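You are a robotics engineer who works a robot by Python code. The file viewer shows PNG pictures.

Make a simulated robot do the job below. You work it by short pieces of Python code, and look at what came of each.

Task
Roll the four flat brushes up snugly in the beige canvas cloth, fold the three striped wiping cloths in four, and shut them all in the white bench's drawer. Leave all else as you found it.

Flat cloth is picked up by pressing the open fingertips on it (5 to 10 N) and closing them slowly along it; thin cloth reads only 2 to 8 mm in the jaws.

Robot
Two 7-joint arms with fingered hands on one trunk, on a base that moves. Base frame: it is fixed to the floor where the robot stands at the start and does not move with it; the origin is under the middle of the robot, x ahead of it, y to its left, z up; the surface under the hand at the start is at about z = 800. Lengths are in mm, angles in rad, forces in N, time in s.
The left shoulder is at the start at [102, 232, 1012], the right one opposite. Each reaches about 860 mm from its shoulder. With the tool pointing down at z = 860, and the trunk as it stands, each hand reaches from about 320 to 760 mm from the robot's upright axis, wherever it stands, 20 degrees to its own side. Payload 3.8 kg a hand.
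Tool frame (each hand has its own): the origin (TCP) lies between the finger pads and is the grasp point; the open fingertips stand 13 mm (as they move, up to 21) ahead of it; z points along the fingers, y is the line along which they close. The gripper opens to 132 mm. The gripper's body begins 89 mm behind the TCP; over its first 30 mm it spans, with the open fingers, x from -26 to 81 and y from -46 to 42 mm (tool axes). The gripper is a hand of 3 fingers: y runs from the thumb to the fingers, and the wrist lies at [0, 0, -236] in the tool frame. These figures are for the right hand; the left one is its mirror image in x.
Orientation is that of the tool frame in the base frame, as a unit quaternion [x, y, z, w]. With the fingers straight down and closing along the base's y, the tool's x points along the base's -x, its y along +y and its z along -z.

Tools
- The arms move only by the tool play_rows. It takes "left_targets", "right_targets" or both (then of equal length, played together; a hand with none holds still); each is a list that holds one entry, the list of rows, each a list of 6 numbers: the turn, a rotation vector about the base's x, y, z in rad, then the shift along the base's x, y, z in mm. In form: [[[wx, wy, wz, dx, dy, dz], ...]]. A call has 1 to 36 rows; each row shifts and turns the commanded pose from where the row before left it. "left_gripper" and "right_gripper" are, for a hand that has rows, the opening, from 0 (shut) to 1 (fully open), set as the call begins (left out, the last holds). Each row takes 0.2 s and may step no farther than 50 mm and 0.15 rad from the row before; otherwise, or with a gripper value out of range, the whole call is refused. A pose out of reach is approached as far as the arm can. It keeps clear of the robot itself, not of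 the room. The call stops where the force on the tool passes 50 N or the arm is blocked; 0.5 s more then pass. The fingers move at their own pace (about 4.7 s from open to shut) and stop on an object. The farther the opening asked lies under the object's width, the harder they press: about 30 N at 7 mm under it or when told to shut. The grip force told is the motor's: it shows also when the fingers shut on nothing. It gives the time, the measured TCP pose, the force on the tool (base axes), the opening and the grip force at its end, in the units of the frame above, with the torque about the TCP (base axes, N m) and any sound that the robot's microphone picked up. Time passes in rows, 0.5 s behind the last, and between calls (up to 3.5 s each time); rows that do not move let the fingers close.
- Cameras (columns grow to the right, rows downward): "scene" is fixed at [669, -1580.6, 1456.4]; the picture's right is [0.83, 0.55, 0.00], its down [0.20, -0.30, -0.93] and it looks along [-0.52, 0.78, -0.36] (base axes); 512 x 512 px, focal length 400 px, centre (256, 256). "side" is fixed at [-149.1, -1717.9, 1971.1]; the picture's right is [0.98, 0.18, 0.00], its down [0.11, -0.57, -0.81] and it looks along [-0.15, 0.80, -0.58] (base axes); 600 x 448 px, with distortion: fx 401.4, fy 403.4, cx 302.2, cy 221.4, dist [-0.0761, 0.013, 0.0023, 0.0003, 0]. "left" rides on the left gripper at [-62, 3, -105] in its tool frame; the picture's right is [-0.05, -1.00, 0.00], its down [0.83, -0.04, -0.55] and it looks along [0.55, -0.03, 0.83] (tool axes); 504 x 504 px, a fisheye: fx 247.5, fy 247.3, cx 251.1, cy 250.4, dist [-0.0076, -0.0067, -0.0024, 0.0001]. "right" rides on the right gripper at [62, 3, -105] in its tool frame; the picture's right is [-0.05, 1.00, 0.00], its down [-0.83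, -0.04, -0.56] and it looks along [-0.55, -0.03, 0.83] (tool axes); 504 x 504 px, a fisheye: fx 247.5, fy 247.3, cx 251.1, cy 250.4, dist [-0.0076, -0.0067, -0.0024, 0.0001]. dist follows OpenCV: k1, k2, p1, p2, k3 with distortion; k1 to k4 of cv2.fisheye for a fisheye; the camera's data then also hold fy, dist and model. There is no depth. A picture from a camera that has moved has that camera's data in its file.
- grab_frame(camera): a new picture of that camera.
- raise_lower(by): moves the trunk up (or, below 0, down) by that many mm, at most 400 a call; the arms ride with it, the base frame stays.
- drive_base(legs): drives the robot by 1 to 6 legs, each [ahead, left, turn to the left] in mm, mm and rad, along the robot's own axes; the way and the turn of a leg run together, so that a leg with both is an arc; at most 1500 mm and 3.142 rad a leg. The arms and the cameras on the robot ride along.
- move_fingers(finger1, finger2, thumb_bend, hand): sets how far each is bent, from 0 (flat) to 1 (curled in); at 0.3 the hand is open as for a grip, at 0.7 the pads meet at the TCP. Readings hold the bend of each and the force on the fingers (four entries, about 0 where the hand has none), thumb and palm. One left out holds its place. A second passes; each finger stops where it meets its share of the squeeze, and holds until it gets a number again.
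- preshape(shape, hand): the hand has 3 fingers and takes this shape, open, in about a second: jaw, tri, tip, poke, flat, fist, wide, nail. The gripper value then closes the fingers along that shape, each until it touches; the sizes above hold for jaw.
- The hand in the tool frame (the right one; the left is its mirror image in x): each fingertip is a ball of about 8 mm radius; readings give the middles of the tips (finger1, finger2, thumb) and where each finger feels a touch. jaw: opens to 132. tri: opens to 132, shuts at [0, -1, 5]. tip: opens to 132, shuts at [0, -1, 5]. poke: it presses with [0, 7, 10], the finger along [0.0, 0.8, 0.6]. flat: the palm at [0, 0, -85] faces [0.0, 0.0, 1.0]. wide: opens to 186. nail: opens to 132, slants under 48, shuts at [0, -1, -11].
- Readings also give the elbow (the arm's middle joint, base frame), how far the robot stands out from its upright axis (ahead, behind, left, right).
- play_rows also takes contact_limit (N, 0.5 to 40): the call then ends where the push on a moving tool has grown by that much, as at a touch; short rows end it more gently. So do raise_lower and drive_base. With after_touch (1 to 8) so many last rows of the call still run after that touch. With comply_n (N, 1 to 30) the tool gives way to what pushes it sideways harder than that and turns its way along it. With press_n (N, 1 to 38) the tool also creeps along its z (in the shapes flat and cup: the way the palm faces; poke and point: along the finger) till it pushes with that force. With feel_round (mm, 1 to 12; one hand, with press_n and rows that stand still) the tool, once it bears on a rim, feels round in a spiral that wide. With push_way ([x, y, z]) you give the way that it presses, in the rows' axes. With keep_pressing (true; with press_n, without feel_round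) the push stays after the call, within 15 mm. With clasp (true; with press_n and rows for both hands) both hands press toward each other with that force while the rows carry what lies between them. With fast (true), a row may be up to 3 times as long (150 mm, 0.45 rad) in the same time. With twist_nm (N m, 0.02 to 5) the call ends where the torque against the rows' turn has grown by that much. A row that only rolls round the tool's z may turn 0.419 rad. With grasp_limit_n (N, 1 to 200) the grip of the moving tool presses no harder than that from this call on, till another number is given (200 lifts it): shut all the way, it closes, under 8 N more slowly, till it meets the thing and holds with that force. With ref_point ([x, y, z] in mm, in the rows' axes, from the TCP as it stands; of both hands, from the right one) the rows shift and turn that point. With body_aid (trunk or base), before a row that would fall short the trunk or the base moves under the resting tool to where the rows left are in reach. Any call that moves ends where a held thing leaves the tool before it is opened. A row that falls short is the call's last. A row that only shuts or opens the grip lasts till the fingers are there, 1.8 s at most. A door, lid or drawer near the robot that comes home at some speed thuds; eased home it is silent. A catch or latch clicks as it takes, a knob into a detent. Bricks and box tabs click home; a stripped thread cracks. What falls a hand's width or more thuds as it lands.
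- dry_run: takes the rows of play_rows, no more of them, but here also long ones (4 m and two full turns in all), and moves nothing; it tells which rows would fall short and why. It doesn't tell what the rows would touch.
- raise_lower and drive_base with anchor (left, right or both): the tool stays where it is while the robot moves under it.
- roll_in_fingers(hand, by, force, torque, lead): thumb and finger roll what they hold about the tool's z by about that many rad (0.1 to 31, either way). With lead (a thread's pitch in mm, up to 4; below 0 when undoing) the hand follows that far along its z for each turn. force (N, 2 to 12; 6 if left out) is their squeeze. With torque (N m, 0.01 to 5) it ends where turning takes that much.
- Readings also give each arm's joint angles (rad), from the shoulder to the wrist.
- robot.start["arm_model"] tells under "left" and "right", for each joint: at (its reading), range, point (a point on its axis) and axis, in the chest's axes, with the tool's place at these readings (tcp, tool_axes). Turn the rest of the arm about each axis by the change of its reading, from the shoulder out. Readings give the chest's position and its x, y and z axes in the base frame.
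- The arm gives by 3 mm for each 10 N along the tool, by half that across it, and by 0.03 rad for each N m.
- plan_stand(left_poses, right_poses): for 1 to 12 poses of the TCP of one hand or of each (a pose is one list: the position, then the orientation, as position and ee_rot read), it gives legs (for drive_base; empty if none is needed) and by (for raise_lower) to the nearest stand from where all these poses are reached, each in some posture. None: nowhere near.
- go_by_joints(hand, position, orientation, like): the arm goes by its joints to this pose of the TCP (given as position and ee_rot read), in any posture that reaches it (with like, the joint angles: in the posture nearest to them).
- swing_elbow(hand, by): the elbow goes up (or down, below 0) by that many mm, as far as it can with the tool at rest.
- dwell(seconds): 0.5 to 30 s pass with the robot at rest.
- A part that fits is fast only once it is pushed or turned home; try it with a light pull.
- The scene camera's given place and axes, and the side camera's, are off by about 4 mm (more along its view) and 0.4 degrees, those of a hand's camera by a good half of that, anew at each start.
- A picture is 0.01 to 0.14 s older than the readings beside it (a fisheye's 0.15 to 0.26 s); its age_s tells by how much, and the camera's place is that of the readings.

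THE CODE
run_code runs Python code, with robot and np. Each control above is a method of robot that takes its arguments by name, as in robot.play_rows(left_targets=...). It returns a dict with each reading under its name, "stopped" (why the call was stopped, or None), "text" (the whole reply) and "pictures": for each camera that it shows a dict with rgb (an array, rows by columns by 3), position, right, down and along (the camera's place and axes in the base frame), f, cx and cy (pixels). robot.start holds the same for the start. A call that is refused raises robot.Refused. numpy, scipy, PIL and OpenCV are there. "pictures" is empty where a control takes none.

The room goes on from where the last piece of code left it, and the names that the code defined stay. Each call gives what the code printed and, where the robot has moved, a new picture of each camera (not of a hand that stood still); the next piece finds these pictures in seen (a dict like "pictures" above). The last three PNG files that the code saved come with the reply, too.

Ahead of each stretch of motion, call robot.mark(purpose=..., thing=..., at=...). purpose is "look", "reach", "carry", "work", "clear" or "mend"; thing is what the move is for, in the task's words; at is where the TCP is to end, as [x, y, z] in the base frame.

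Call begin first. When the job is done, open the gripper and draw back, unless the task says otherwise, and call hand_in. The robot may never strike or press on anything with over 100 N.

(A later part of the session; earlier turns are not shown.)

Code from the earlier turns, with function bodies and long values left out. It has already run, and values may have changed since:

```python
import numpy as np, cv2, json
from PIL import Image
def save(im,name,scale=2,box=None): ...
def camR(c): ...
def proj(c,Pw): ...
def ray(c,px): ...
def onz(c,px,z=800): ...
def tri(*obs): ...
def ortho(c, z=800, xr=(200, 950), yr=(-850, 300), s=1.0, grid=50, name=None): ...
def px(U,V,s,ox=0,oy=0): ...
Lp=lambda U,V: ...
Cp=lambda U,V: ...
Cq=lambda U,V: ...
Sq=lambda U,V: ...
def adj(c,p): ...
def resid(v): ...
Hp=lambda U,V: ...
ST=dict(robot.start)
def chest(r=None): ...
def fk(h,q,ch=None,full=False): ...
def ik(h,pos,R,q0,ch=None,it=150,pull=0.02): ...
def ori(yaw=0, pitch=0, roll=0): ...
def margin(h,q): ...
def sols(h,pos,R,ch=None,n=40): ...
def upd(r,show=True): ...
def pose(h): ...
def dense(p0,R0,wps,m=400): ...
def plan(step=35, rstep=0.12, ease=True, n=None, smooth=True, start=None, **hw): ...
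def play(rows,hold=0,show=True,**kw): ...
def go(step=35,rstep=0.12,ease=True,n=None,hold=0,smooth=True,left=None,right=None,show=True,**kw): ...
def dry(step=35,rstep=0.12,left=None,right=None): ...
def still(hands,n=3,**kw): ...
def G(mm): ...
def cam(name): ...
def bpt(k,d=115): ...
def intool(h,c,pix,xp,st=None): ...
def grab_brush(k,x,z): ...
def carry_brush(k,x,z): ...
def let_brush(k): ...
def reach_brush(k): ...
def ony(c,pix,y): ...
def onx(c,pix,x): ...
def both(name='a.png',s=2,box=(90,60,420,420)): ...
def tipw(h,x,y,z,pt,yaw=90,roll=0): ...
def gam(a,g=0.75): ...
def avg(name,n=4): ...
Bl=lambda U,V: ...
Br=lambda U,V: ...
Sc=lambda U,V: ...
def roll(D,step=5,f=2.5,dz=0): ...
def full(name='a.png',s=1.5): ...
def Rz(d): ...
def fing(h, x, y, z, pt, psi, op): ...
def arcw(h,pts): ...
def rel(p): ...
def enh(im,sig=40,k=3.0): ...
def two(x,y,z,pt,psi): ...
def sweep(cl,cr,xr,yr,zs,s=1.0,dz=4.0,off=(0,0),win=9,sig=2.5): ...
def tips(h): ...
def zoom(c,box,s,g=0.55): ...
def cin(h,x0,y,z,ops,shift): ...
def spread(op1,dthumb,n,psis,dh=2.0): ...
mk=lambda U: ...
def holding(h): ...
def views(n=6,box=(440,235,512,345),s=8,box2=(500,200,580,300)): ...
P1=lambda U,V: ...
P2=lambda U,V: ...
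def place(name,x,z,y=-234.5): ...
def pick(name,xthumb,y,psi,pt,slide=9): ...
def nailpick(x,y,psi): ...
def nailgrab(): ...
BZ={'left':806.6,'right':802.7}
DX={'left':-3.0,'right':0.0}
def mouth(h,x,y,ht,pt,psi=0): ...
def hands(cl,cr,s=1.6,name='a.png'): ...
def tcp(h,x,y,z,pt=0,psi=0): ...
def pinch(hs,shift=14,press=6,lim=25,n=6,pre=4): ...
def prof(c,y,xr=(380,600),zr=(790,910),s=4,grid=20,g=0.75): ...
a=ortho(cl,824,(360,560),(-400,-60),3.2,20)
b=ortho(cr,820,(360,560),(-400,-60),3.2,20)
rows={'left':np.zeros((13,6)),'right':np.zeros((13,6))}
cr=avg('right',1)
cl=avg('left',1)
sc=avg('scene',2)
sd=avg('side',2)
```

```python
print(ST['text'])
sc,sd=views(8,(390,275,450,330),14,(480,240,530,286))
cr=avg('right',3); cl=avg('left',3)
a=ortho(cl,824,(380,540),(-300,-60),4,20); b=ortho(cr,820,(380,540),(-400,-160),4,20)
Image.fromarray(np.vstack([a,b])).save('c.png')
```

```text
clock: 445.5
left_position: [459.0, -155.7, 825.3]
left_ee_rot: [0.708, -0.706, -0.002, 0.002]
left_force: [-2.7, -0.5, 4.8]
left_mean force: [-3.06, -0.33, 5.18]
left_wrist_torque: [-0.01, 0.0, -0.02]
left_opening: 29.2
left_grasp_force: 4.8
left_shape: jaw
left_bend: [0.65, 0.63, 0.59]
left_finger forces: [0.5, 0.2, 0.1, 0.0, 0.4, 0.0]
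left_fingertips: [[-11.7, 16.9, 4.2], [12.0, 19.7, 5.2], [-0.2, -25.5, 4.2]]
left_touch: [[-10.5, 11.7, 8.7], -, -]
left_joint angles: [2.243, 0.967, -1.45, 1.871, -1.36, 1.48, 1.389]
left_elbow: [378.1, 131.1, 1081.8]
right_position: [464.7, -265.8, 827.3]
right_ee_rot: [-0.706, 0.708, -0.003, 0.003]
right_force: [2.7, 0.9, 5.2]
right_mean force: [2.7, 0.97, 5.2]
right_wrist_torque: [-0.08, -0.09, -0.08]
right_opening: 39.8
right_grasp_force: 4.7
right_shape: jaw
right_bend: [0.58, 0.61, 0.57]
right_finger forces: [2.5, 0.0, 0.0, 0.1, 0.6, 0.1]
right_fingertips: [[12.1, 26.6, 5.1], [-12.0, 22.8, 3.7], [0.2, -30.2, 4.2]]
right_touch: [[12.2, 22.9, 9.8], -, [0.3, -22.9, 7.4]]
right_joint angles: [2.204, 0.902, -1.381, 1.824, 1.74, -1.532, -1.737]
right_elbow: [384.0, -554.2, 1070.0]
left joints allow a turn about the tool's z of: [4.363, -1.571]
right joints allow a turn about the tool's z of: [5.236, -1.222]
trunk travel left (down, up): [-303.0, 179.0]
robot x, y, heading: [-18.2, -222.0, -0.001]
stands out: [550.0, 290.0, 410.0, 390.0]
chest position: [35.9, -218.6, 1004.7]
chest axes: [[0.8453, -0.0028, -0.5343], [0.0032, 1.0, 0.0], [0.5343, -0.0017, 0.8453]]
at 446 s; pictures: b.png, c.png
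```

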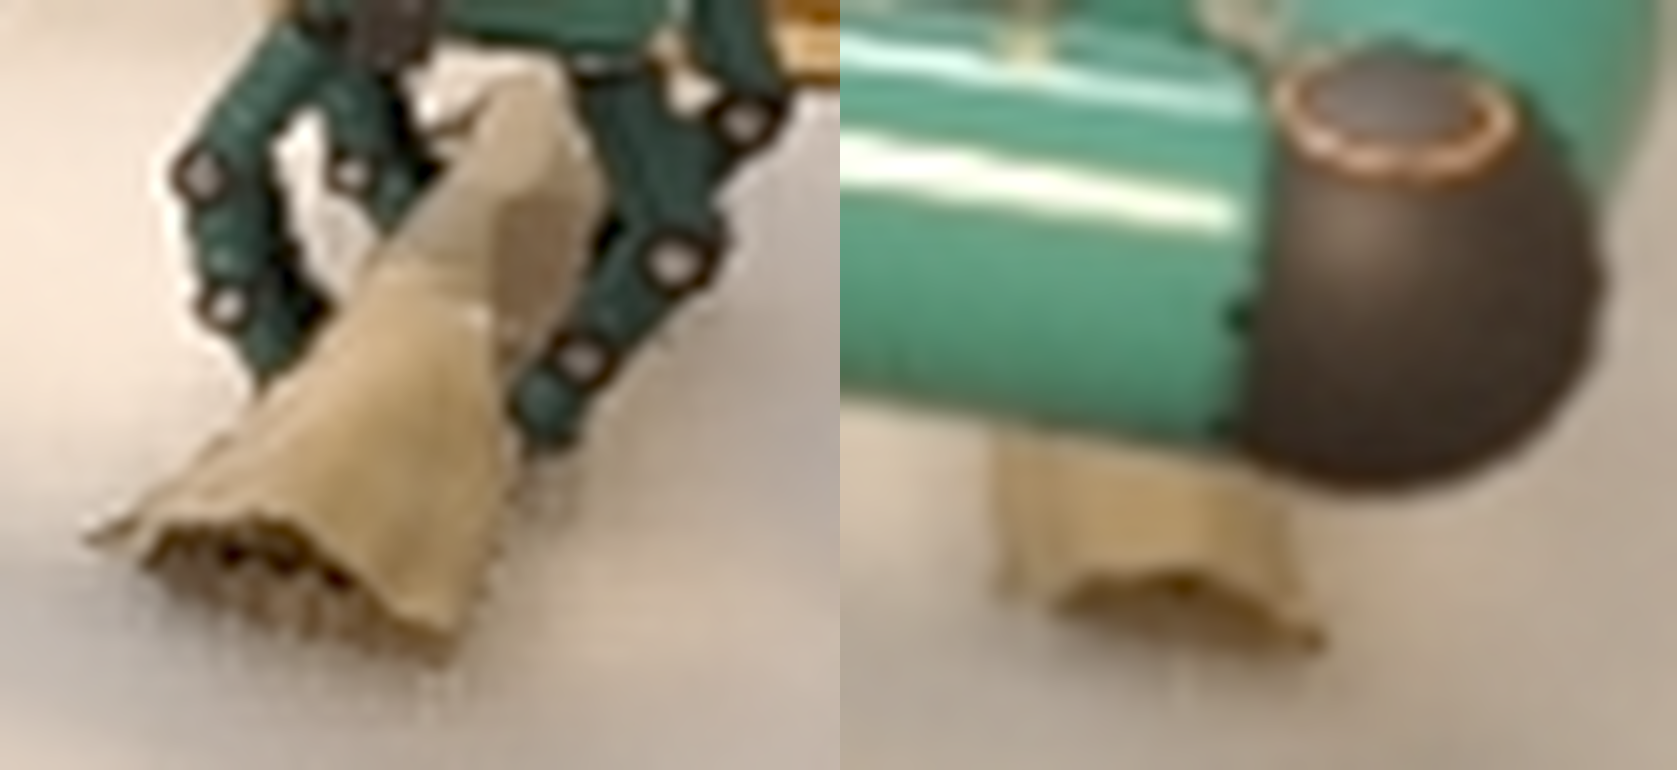

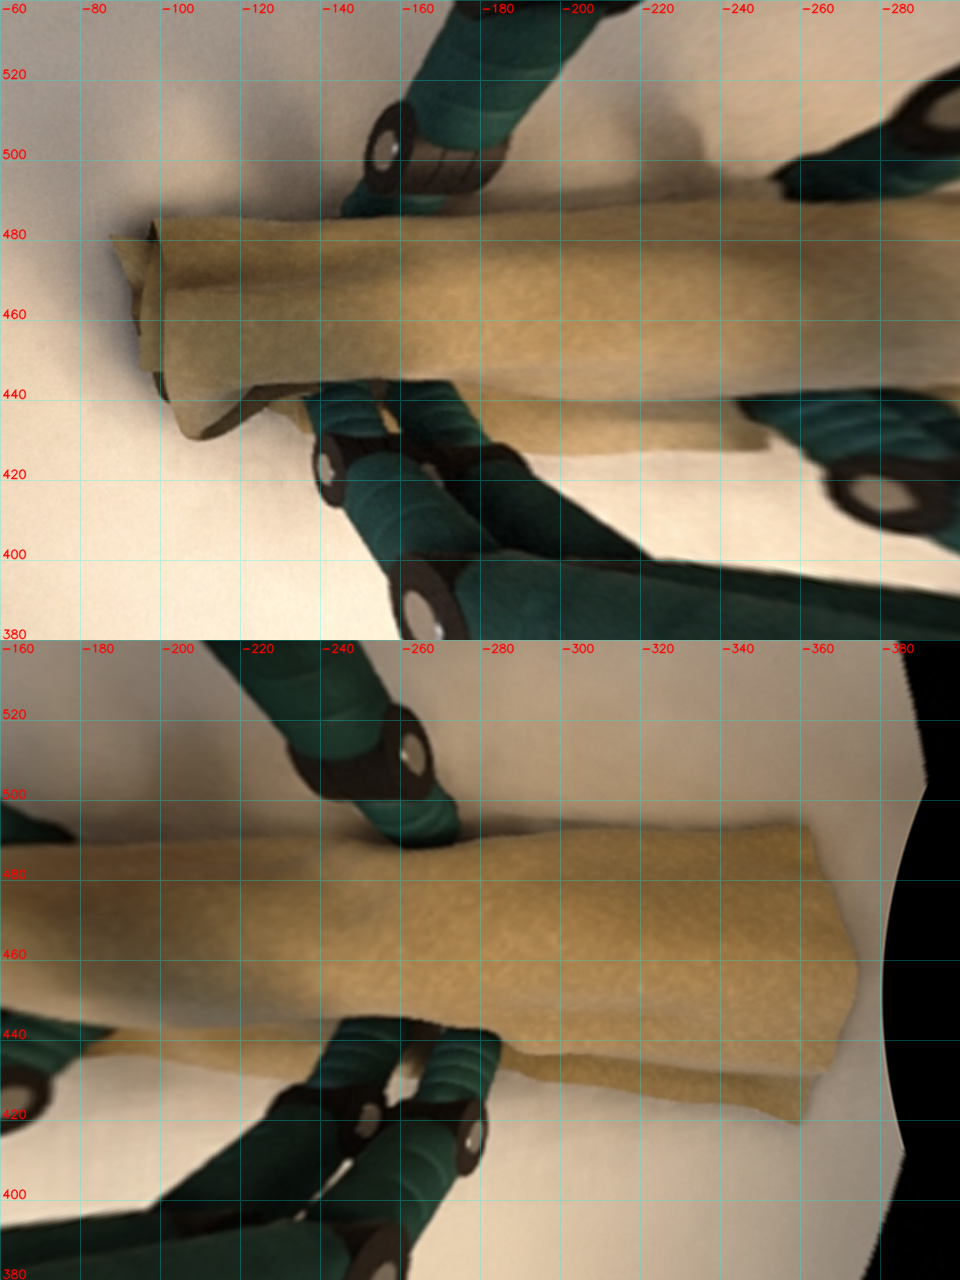

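```python
pl,_=pose('left'); pr,_=pose('right')
WL=[tcp('left',560,-155.7,825,3),tcp('left',650,-155.7,824.5,9),tcp('left',709,-155.7,824.5,14)]
WR=[tcp('right',565.5,-265.8,827,3),tcp('right',655.5,-265.8,825,9),tcp('right',714.5,-265.8,824,14)]
dry(25,0.12,WL,WR)
```

```text
12 rows: every row is in reach
left fingertips at the last pose, as now bent (base frame): [[695.0, -143.0, 814.0], [693.0, -167.0, 813.0], [737.0, -155.0, 825.0]]
right fingertips at the last pose, as now bent (base frame): [[688.0, -278.0, 810.0], [692.0, -254.0, 811.0], [743.0, -266.0, 824.0]]
at 446 s; pictures: scene, side
```

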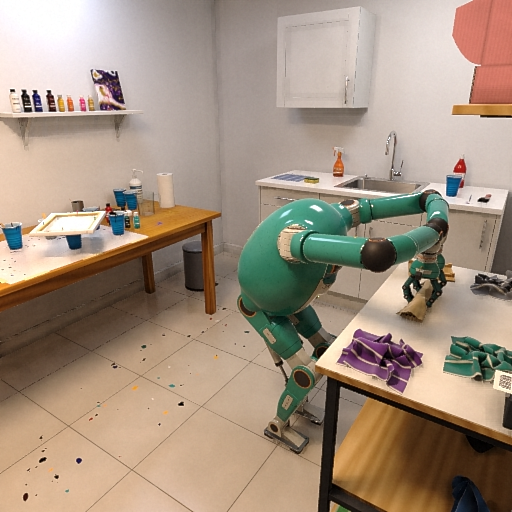

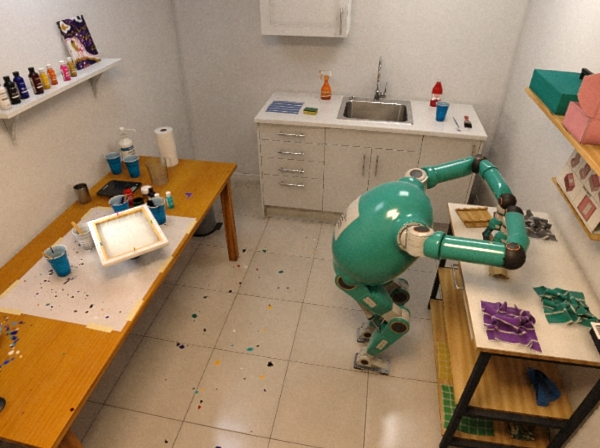

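```python
robot.mark(purpose='mend',thing='outer corners of the canvas roll',at=[425,-355,865])
go(left=[tcp('left',459,-155.7,827)],right=[tcp('right',464.7,-265.8,829)],n=4,ease=False,left_gripper=G(54),right_gripper=G(62))
go(left=[tcp('left',458,-153,862),tcp('left',440,-135,880),tcp('left',420,-122,876,10)],right=[tcp('right',463,-270,862),tcp('right',445,-315,880),tcp('right',420,-350,874,10)],step=22)
cr=avg('right',2); cl=avg('left',2); hands(cl,cr)
sc=avg('scene',4); sd=avg('side',4)
Image.fromarray(np.hstack([prof(sc,-372,xr=(360,580),zr=(790,900)),prof(sd,-372,xr=(360,580),zr=(790,900))])).save('b.png')
a=ortho(cl,818,(380,540),(-300,-60),4,20); b=ortho(cr,814,(380,540),(-400,-160),4,20)
Image.fromarray(np.vstack([a,b])).save('c.png')
```

```text
t=447.8 stop=None
 l p=[460.9, -155.2, 825.0] F=[-0.7, 0.0, 0.5] open=54.4 g=0.0
 r p=[463.3, -266.5, 825.0] F=[0.0, 0.3, 0.1] open=62.7 g=0.1
t=449.9 stop=None
 l p=[419.8, -121.7, 876.0] F=[-0.4, -0.3, 0.5] open=54.6 g=0.1
 r p=[419.8, -349.3, 874.6] F=[-0.3, 0.7, 0.1] open=62.1 g=0.1
at 450 s; pictures: scene, right, left, side, a.png, b.png, c.png
```

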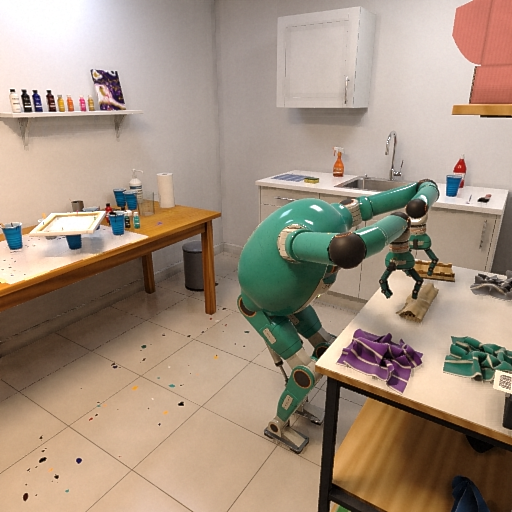

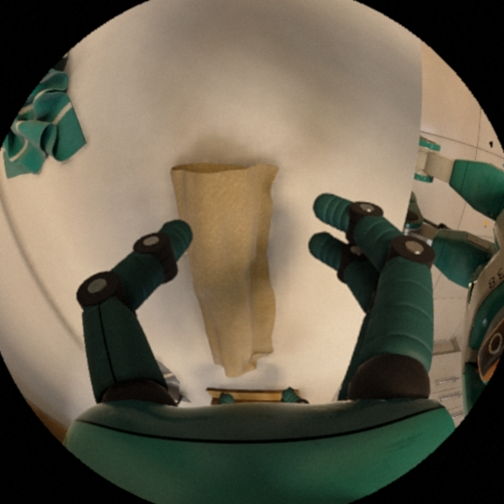

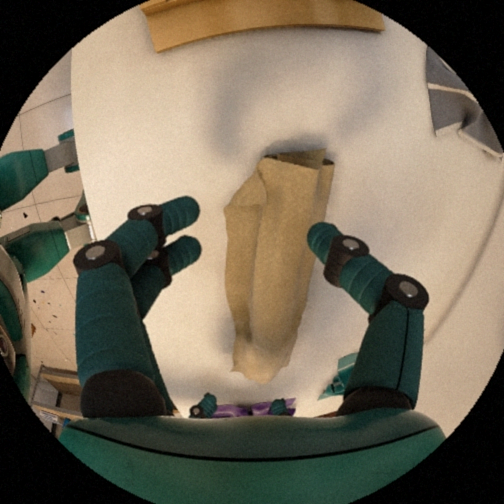

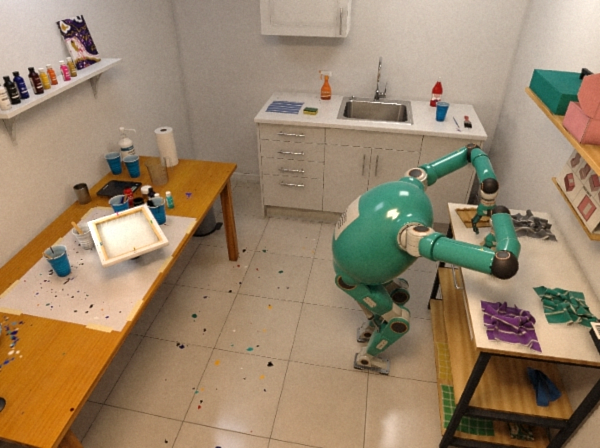

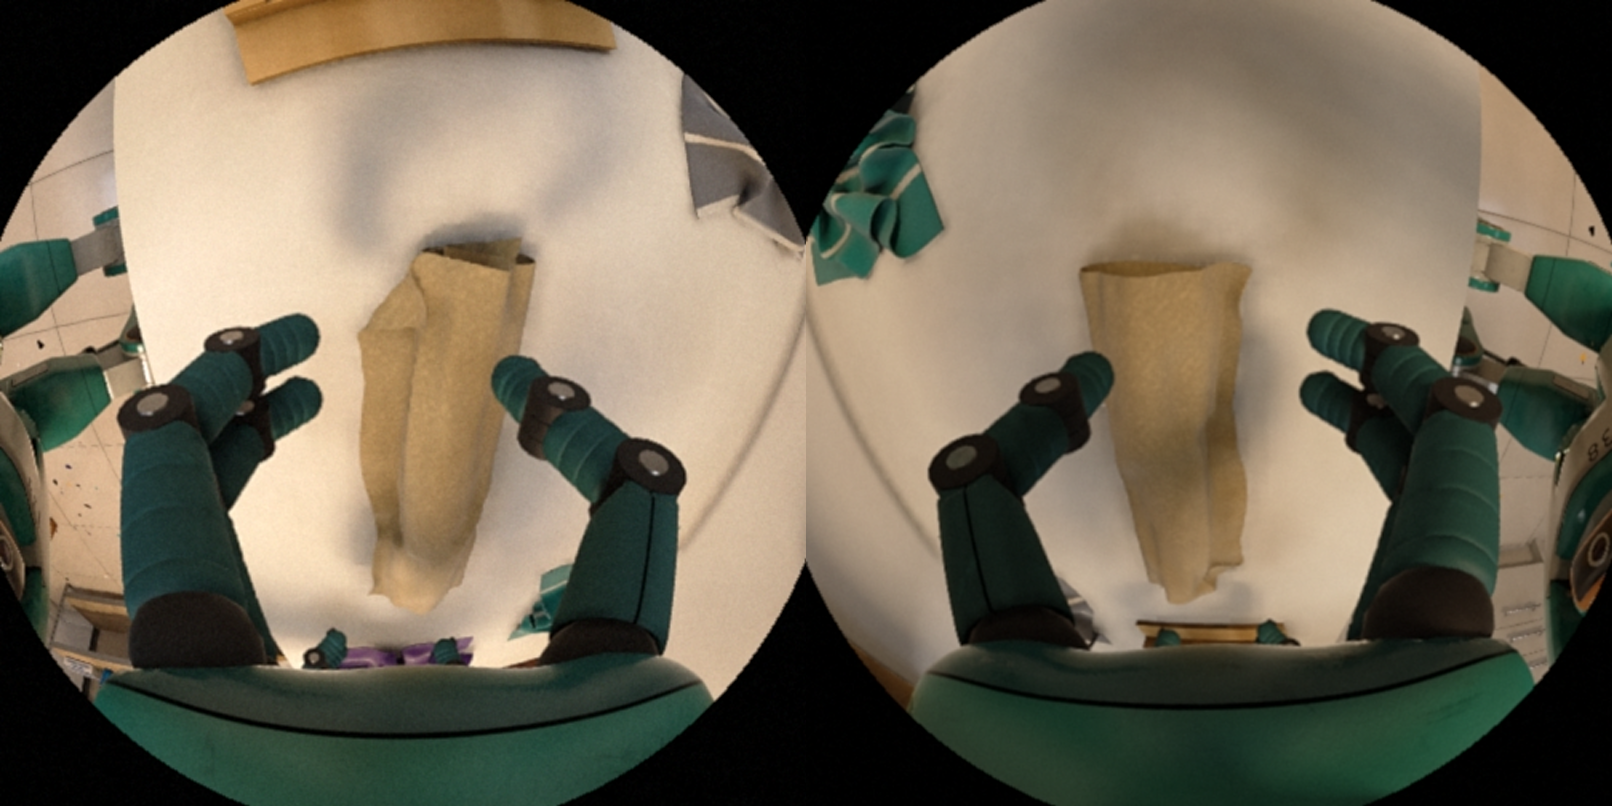

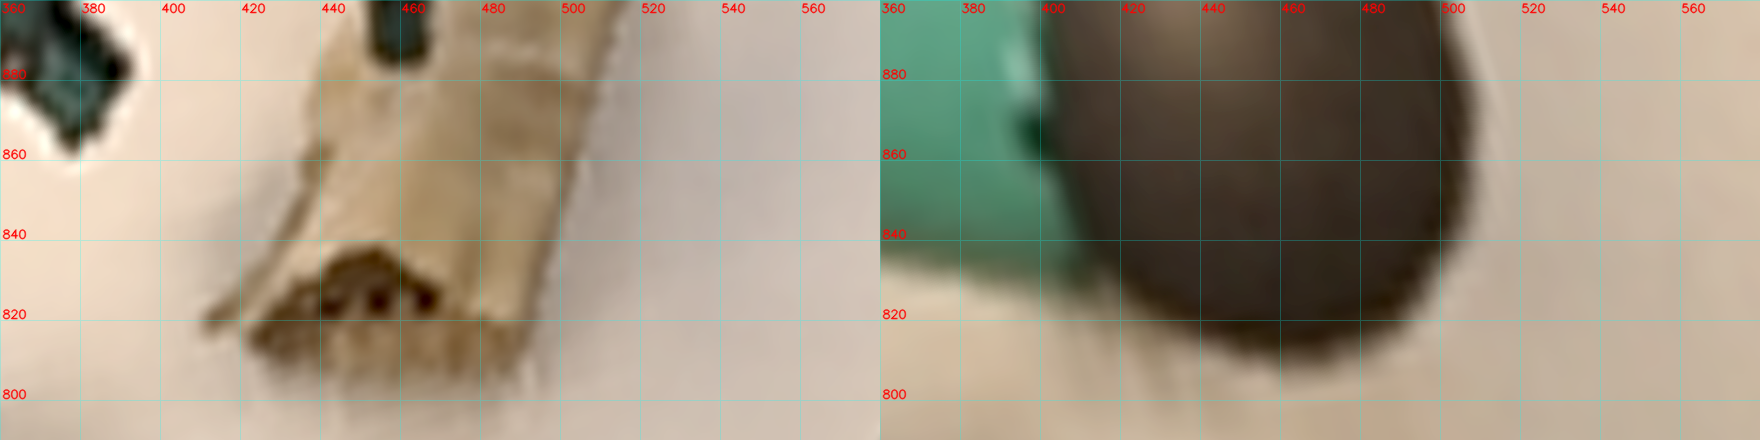

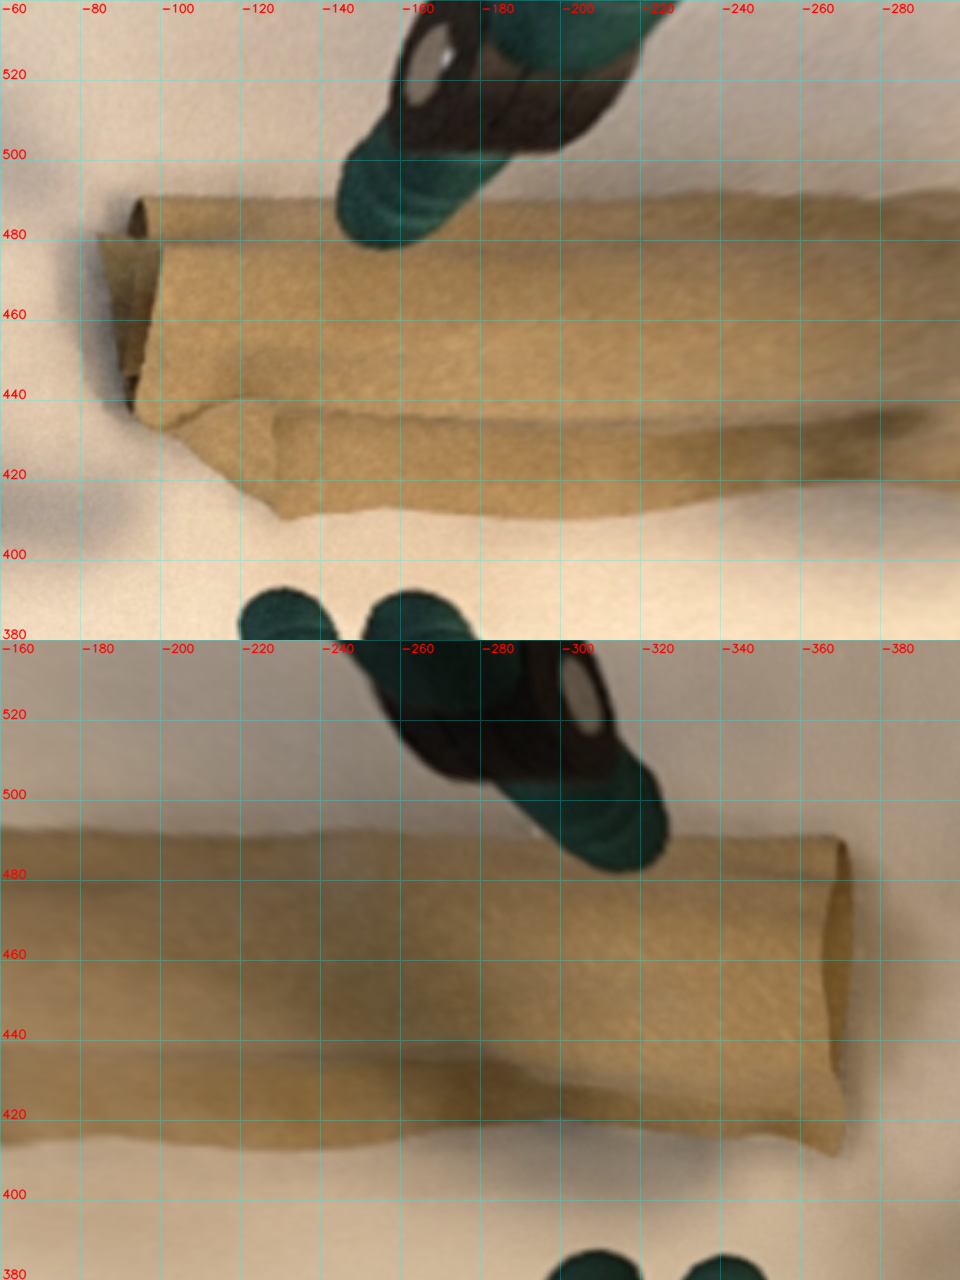

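```python
def ftip(h,x,y,ht,pt,op,psi=0):
    R=Rz(psi)@ori(90,pt); return (np.array([x+DX[h],y,BZ[h]+ht])-R@np.array([0,op/2+8.3,5]),R)
def ttip(h,x,y,ht,pt,op,psi=0):
    R=Rz(psi)@ori(90,pt); return (np.array([x+DX[h],y,BZ[h]+ht])-R@np.array([0,-(op/2+8.5),4.2]),R)
robot.mark(purpose='mend',thing='outer wrap of the canvas roll',at=[470,-288,870])
WR=[ftip('right',396,-300,34,24,80),ftip('right',400,-288,10.5,32,80),ftip('right',423,-288,9.8,32,80),ftip('right',426,-288,25,32,80),ftip('right',436,-288,43,30,80)]
dry(12,0.12,None,WR)
go(right=WR,step=12,right_gripper=G(80))
cr=avg('right',1); cl=avg('left',1); hands(cl,cr)
sc,sd=views(3,(385,270,455,330),12,(475,235,535,286))
```

```text
13 rows: every row is in reach
right fingertips at the last pose, as now bent (base frame): [[444.0, -300.0, 850.0], [445.0, -276.0, 851.0], [512.0, -288.0, 890.0]]
t=453.0 stop=None
 l p=[419.9, -121.8, 876.0] F=[-0.6, 0.0, 0.5] open=54.6 g=0.1
 r p=[475.7, -287.9, 874.1] F=[-0.2, 0.4, -0.1] open=78.7 g=0.1
at 453 s; pictures: scene, right, side, a.png, b.png
```

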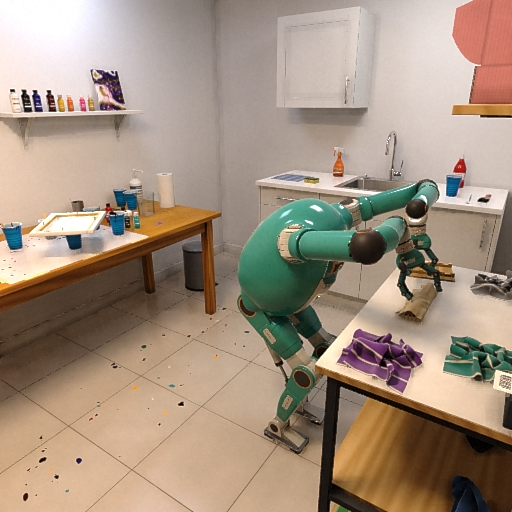

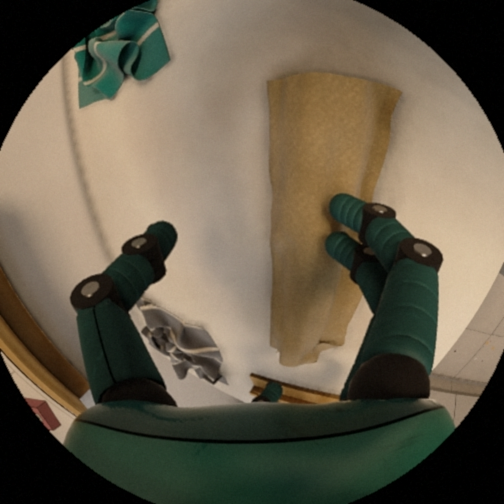

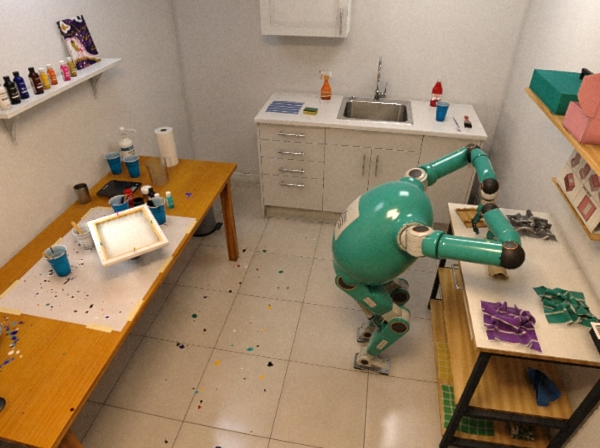

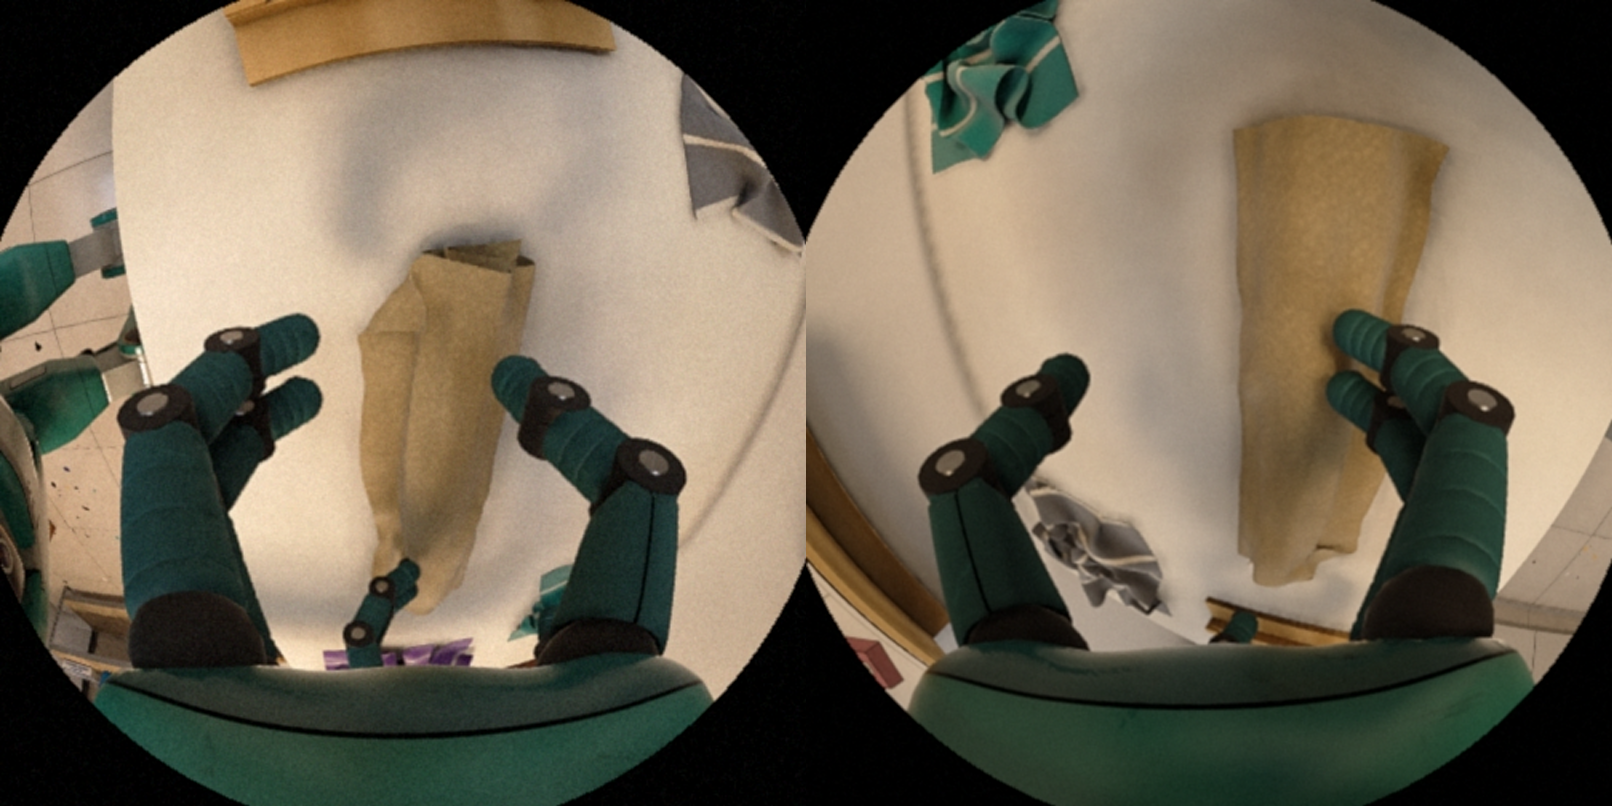

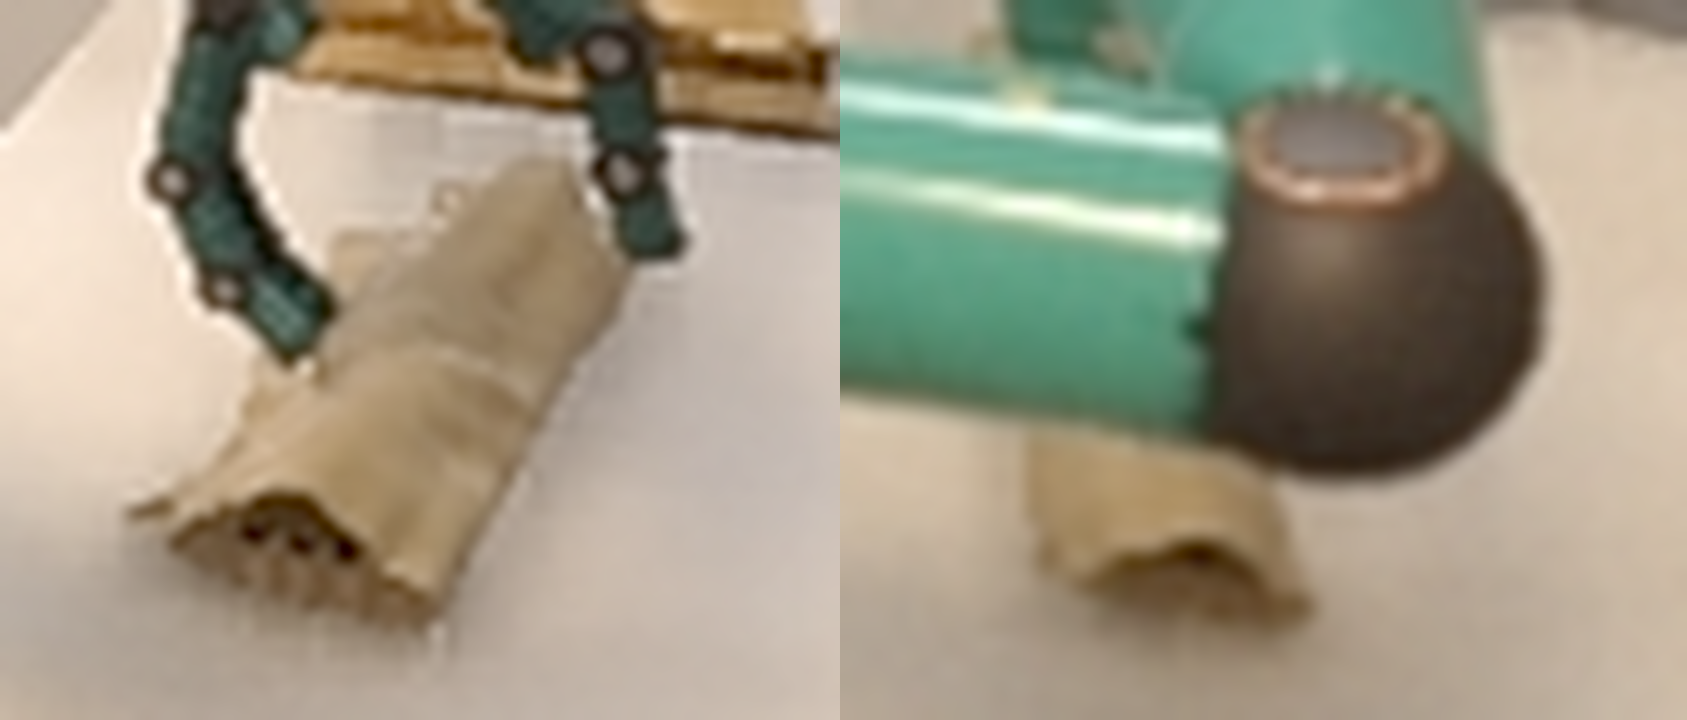

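```python
robot.mark(purpose='mend',thing='canvas roll, across the ferrules',at=[457,-299,817])
go(right=[tcp('right',458,-296,866,14),tcp('right',455,-299,842,2),tcp('right',455,-299,817.2,0)],step=16)
print(tips('right').round(1).tolist(),ST['right_finger forces'])
rows={'right':np.zeros((8,6))}; rows['right'][:5,3]=0.8
play(rows,right_gripper=0,grasp_limit_n=10)
print(tips('right').round(1).tolist(),ST['right_finger forces'],ST['right_fingertips'],ST.get('right_touch'),ST['right_wrist_torque'])
cr=avg('right',1); cl=avg('left',1); hands(cl,cr)
sc,sd=views(3,(385,270,455,330),12,(475,235,535,286))
```

```text
t=455.1 stop=None
 l p=[419.9, -122.0, 876.1] F=[-0.9, 0.2, 0.7] open=54.6 g=0.1
 r p=[455.0, -299.7, 817.7] F=[-0.2, 0.3, 0.0] open=78.7 g=0.1
[[406.9, -311.5, 812.4], [406.8, -287.5, 812.3], [503.9, -299.7, 813.7]] [0.1, 0.0, 0.1, 0.0, 0.0, 0.0]
t=460.4 stop=None
 l p=[419.8, -121.9, 876.1] F=[-0.9, 0.1, 0.7] open=54.6 g=0.1
 r p=[458.4, -299.2, 817.9] F=[-0.6, 0.0, 0.8] open=43.9 g=9.7
[[440.4, -312.0, 812.8], [442.5, -287.1, 811.5], [504.5, -299.2, 814.4]] [0.1, 0.0, 0.0, 0.0, 1.2, 0.1] [[12.7, 18.0, 5.1], [-12.2, 15.9, 6.2], [0.0, -46.1, 3.7]] [None, None, [-0.1, -38.1, 4.6]] [-0.08, -0.04, 0.0]
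at 460 s; pictures: scene, right, side, a.png, b.png
```

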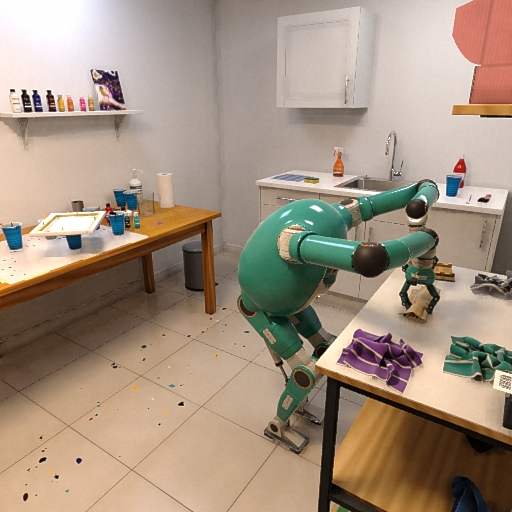

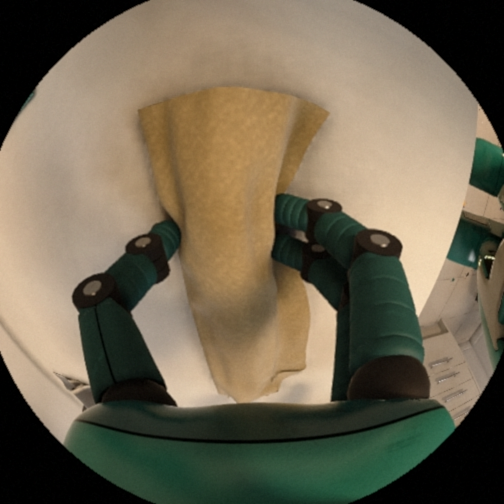

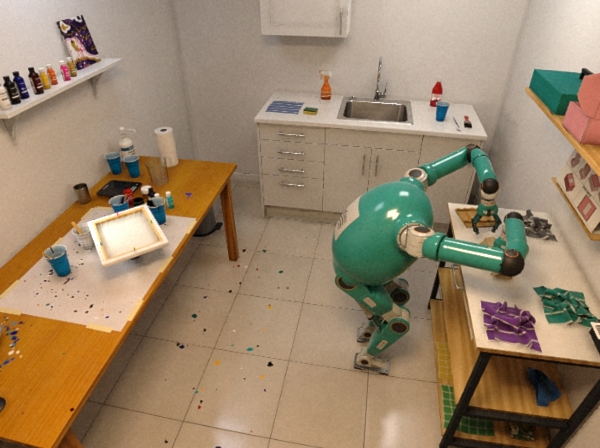

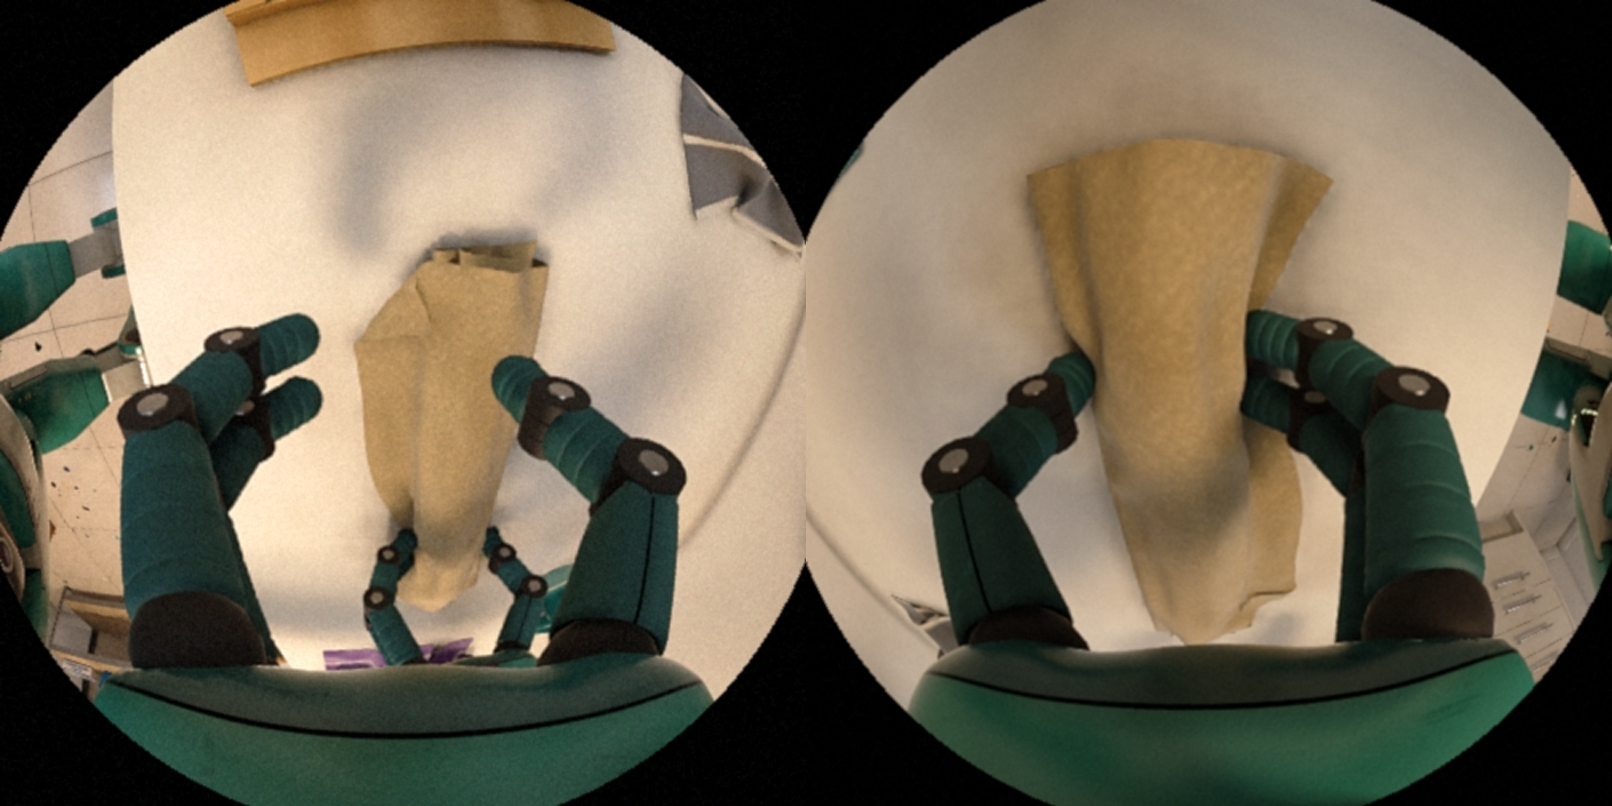

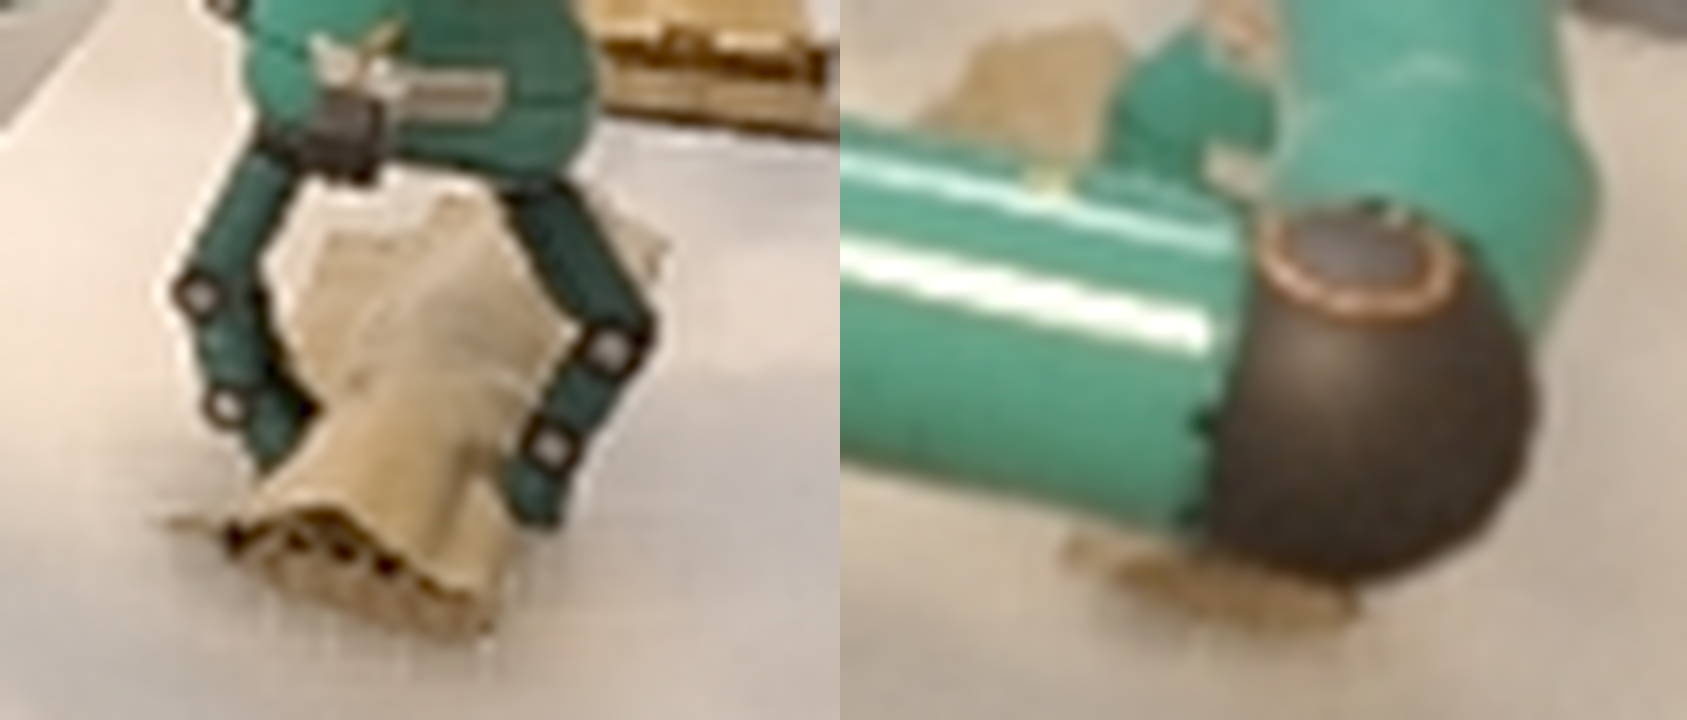

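```python
p,R=pose('right')
c0=tips('right'); ctr=(c0[:2].mean(0)+c0[2])/2; off=R.T@(ctr-p); print(ctr,off)
def hold_at(x,y,z,pt,psi=0,off=off):
    Rr=Rz(psi)@ori(90,pt); return (np.array([x,y,z])-Rr@off,Rr)
go(right=[hold_at(ctr[0],ctr[1],ctr[2]+12,-6),hold_at(ctr[0],ctr[1],ctr[2]+26,-20)],step=10)
print(tips('right').round(1).tolist(),ST['right_finger forces'],ST['right_fingertips'],ST.get('right_touch'),ST['right_wrist_torque'])
cr=avg('right',1); cl=avg('left',1); hands(cl,cr)
sc,sd=views(2,(385,260,455,330),11,(475,225,535,286))
```

```text
[ 472.99487554 -299.33720231  813.28777077] [  0.125 -14.575   4.675]
t=461.9 stop=None
 l p=[419.8, -122.1, 876.0] F=[-1.0, -0.3, 0.8] open=54.6 g=0.0
 r p=[461.1, -299.3, 848.6] F=[0.0, 0.2, 0.0] open=16.2 g=9.8
[[463.4, -312.7, 846.2], [463.7, -287.6, 846.2], [482.7, -299.2, 838.9]] [0.1, 0.1, 0.1, 0.0, 0.1, 0.0] [[13.4, -2.9, 1.5], [-11.7, -3.3, 1.4], [0.0, -23.6, 1.7]] [None, None, [-0.1, -38.1, 4.6]] [-0.03, 0.0, -0.01]
at 463 s; pictures: scene, right, side, a.png, b.png
```

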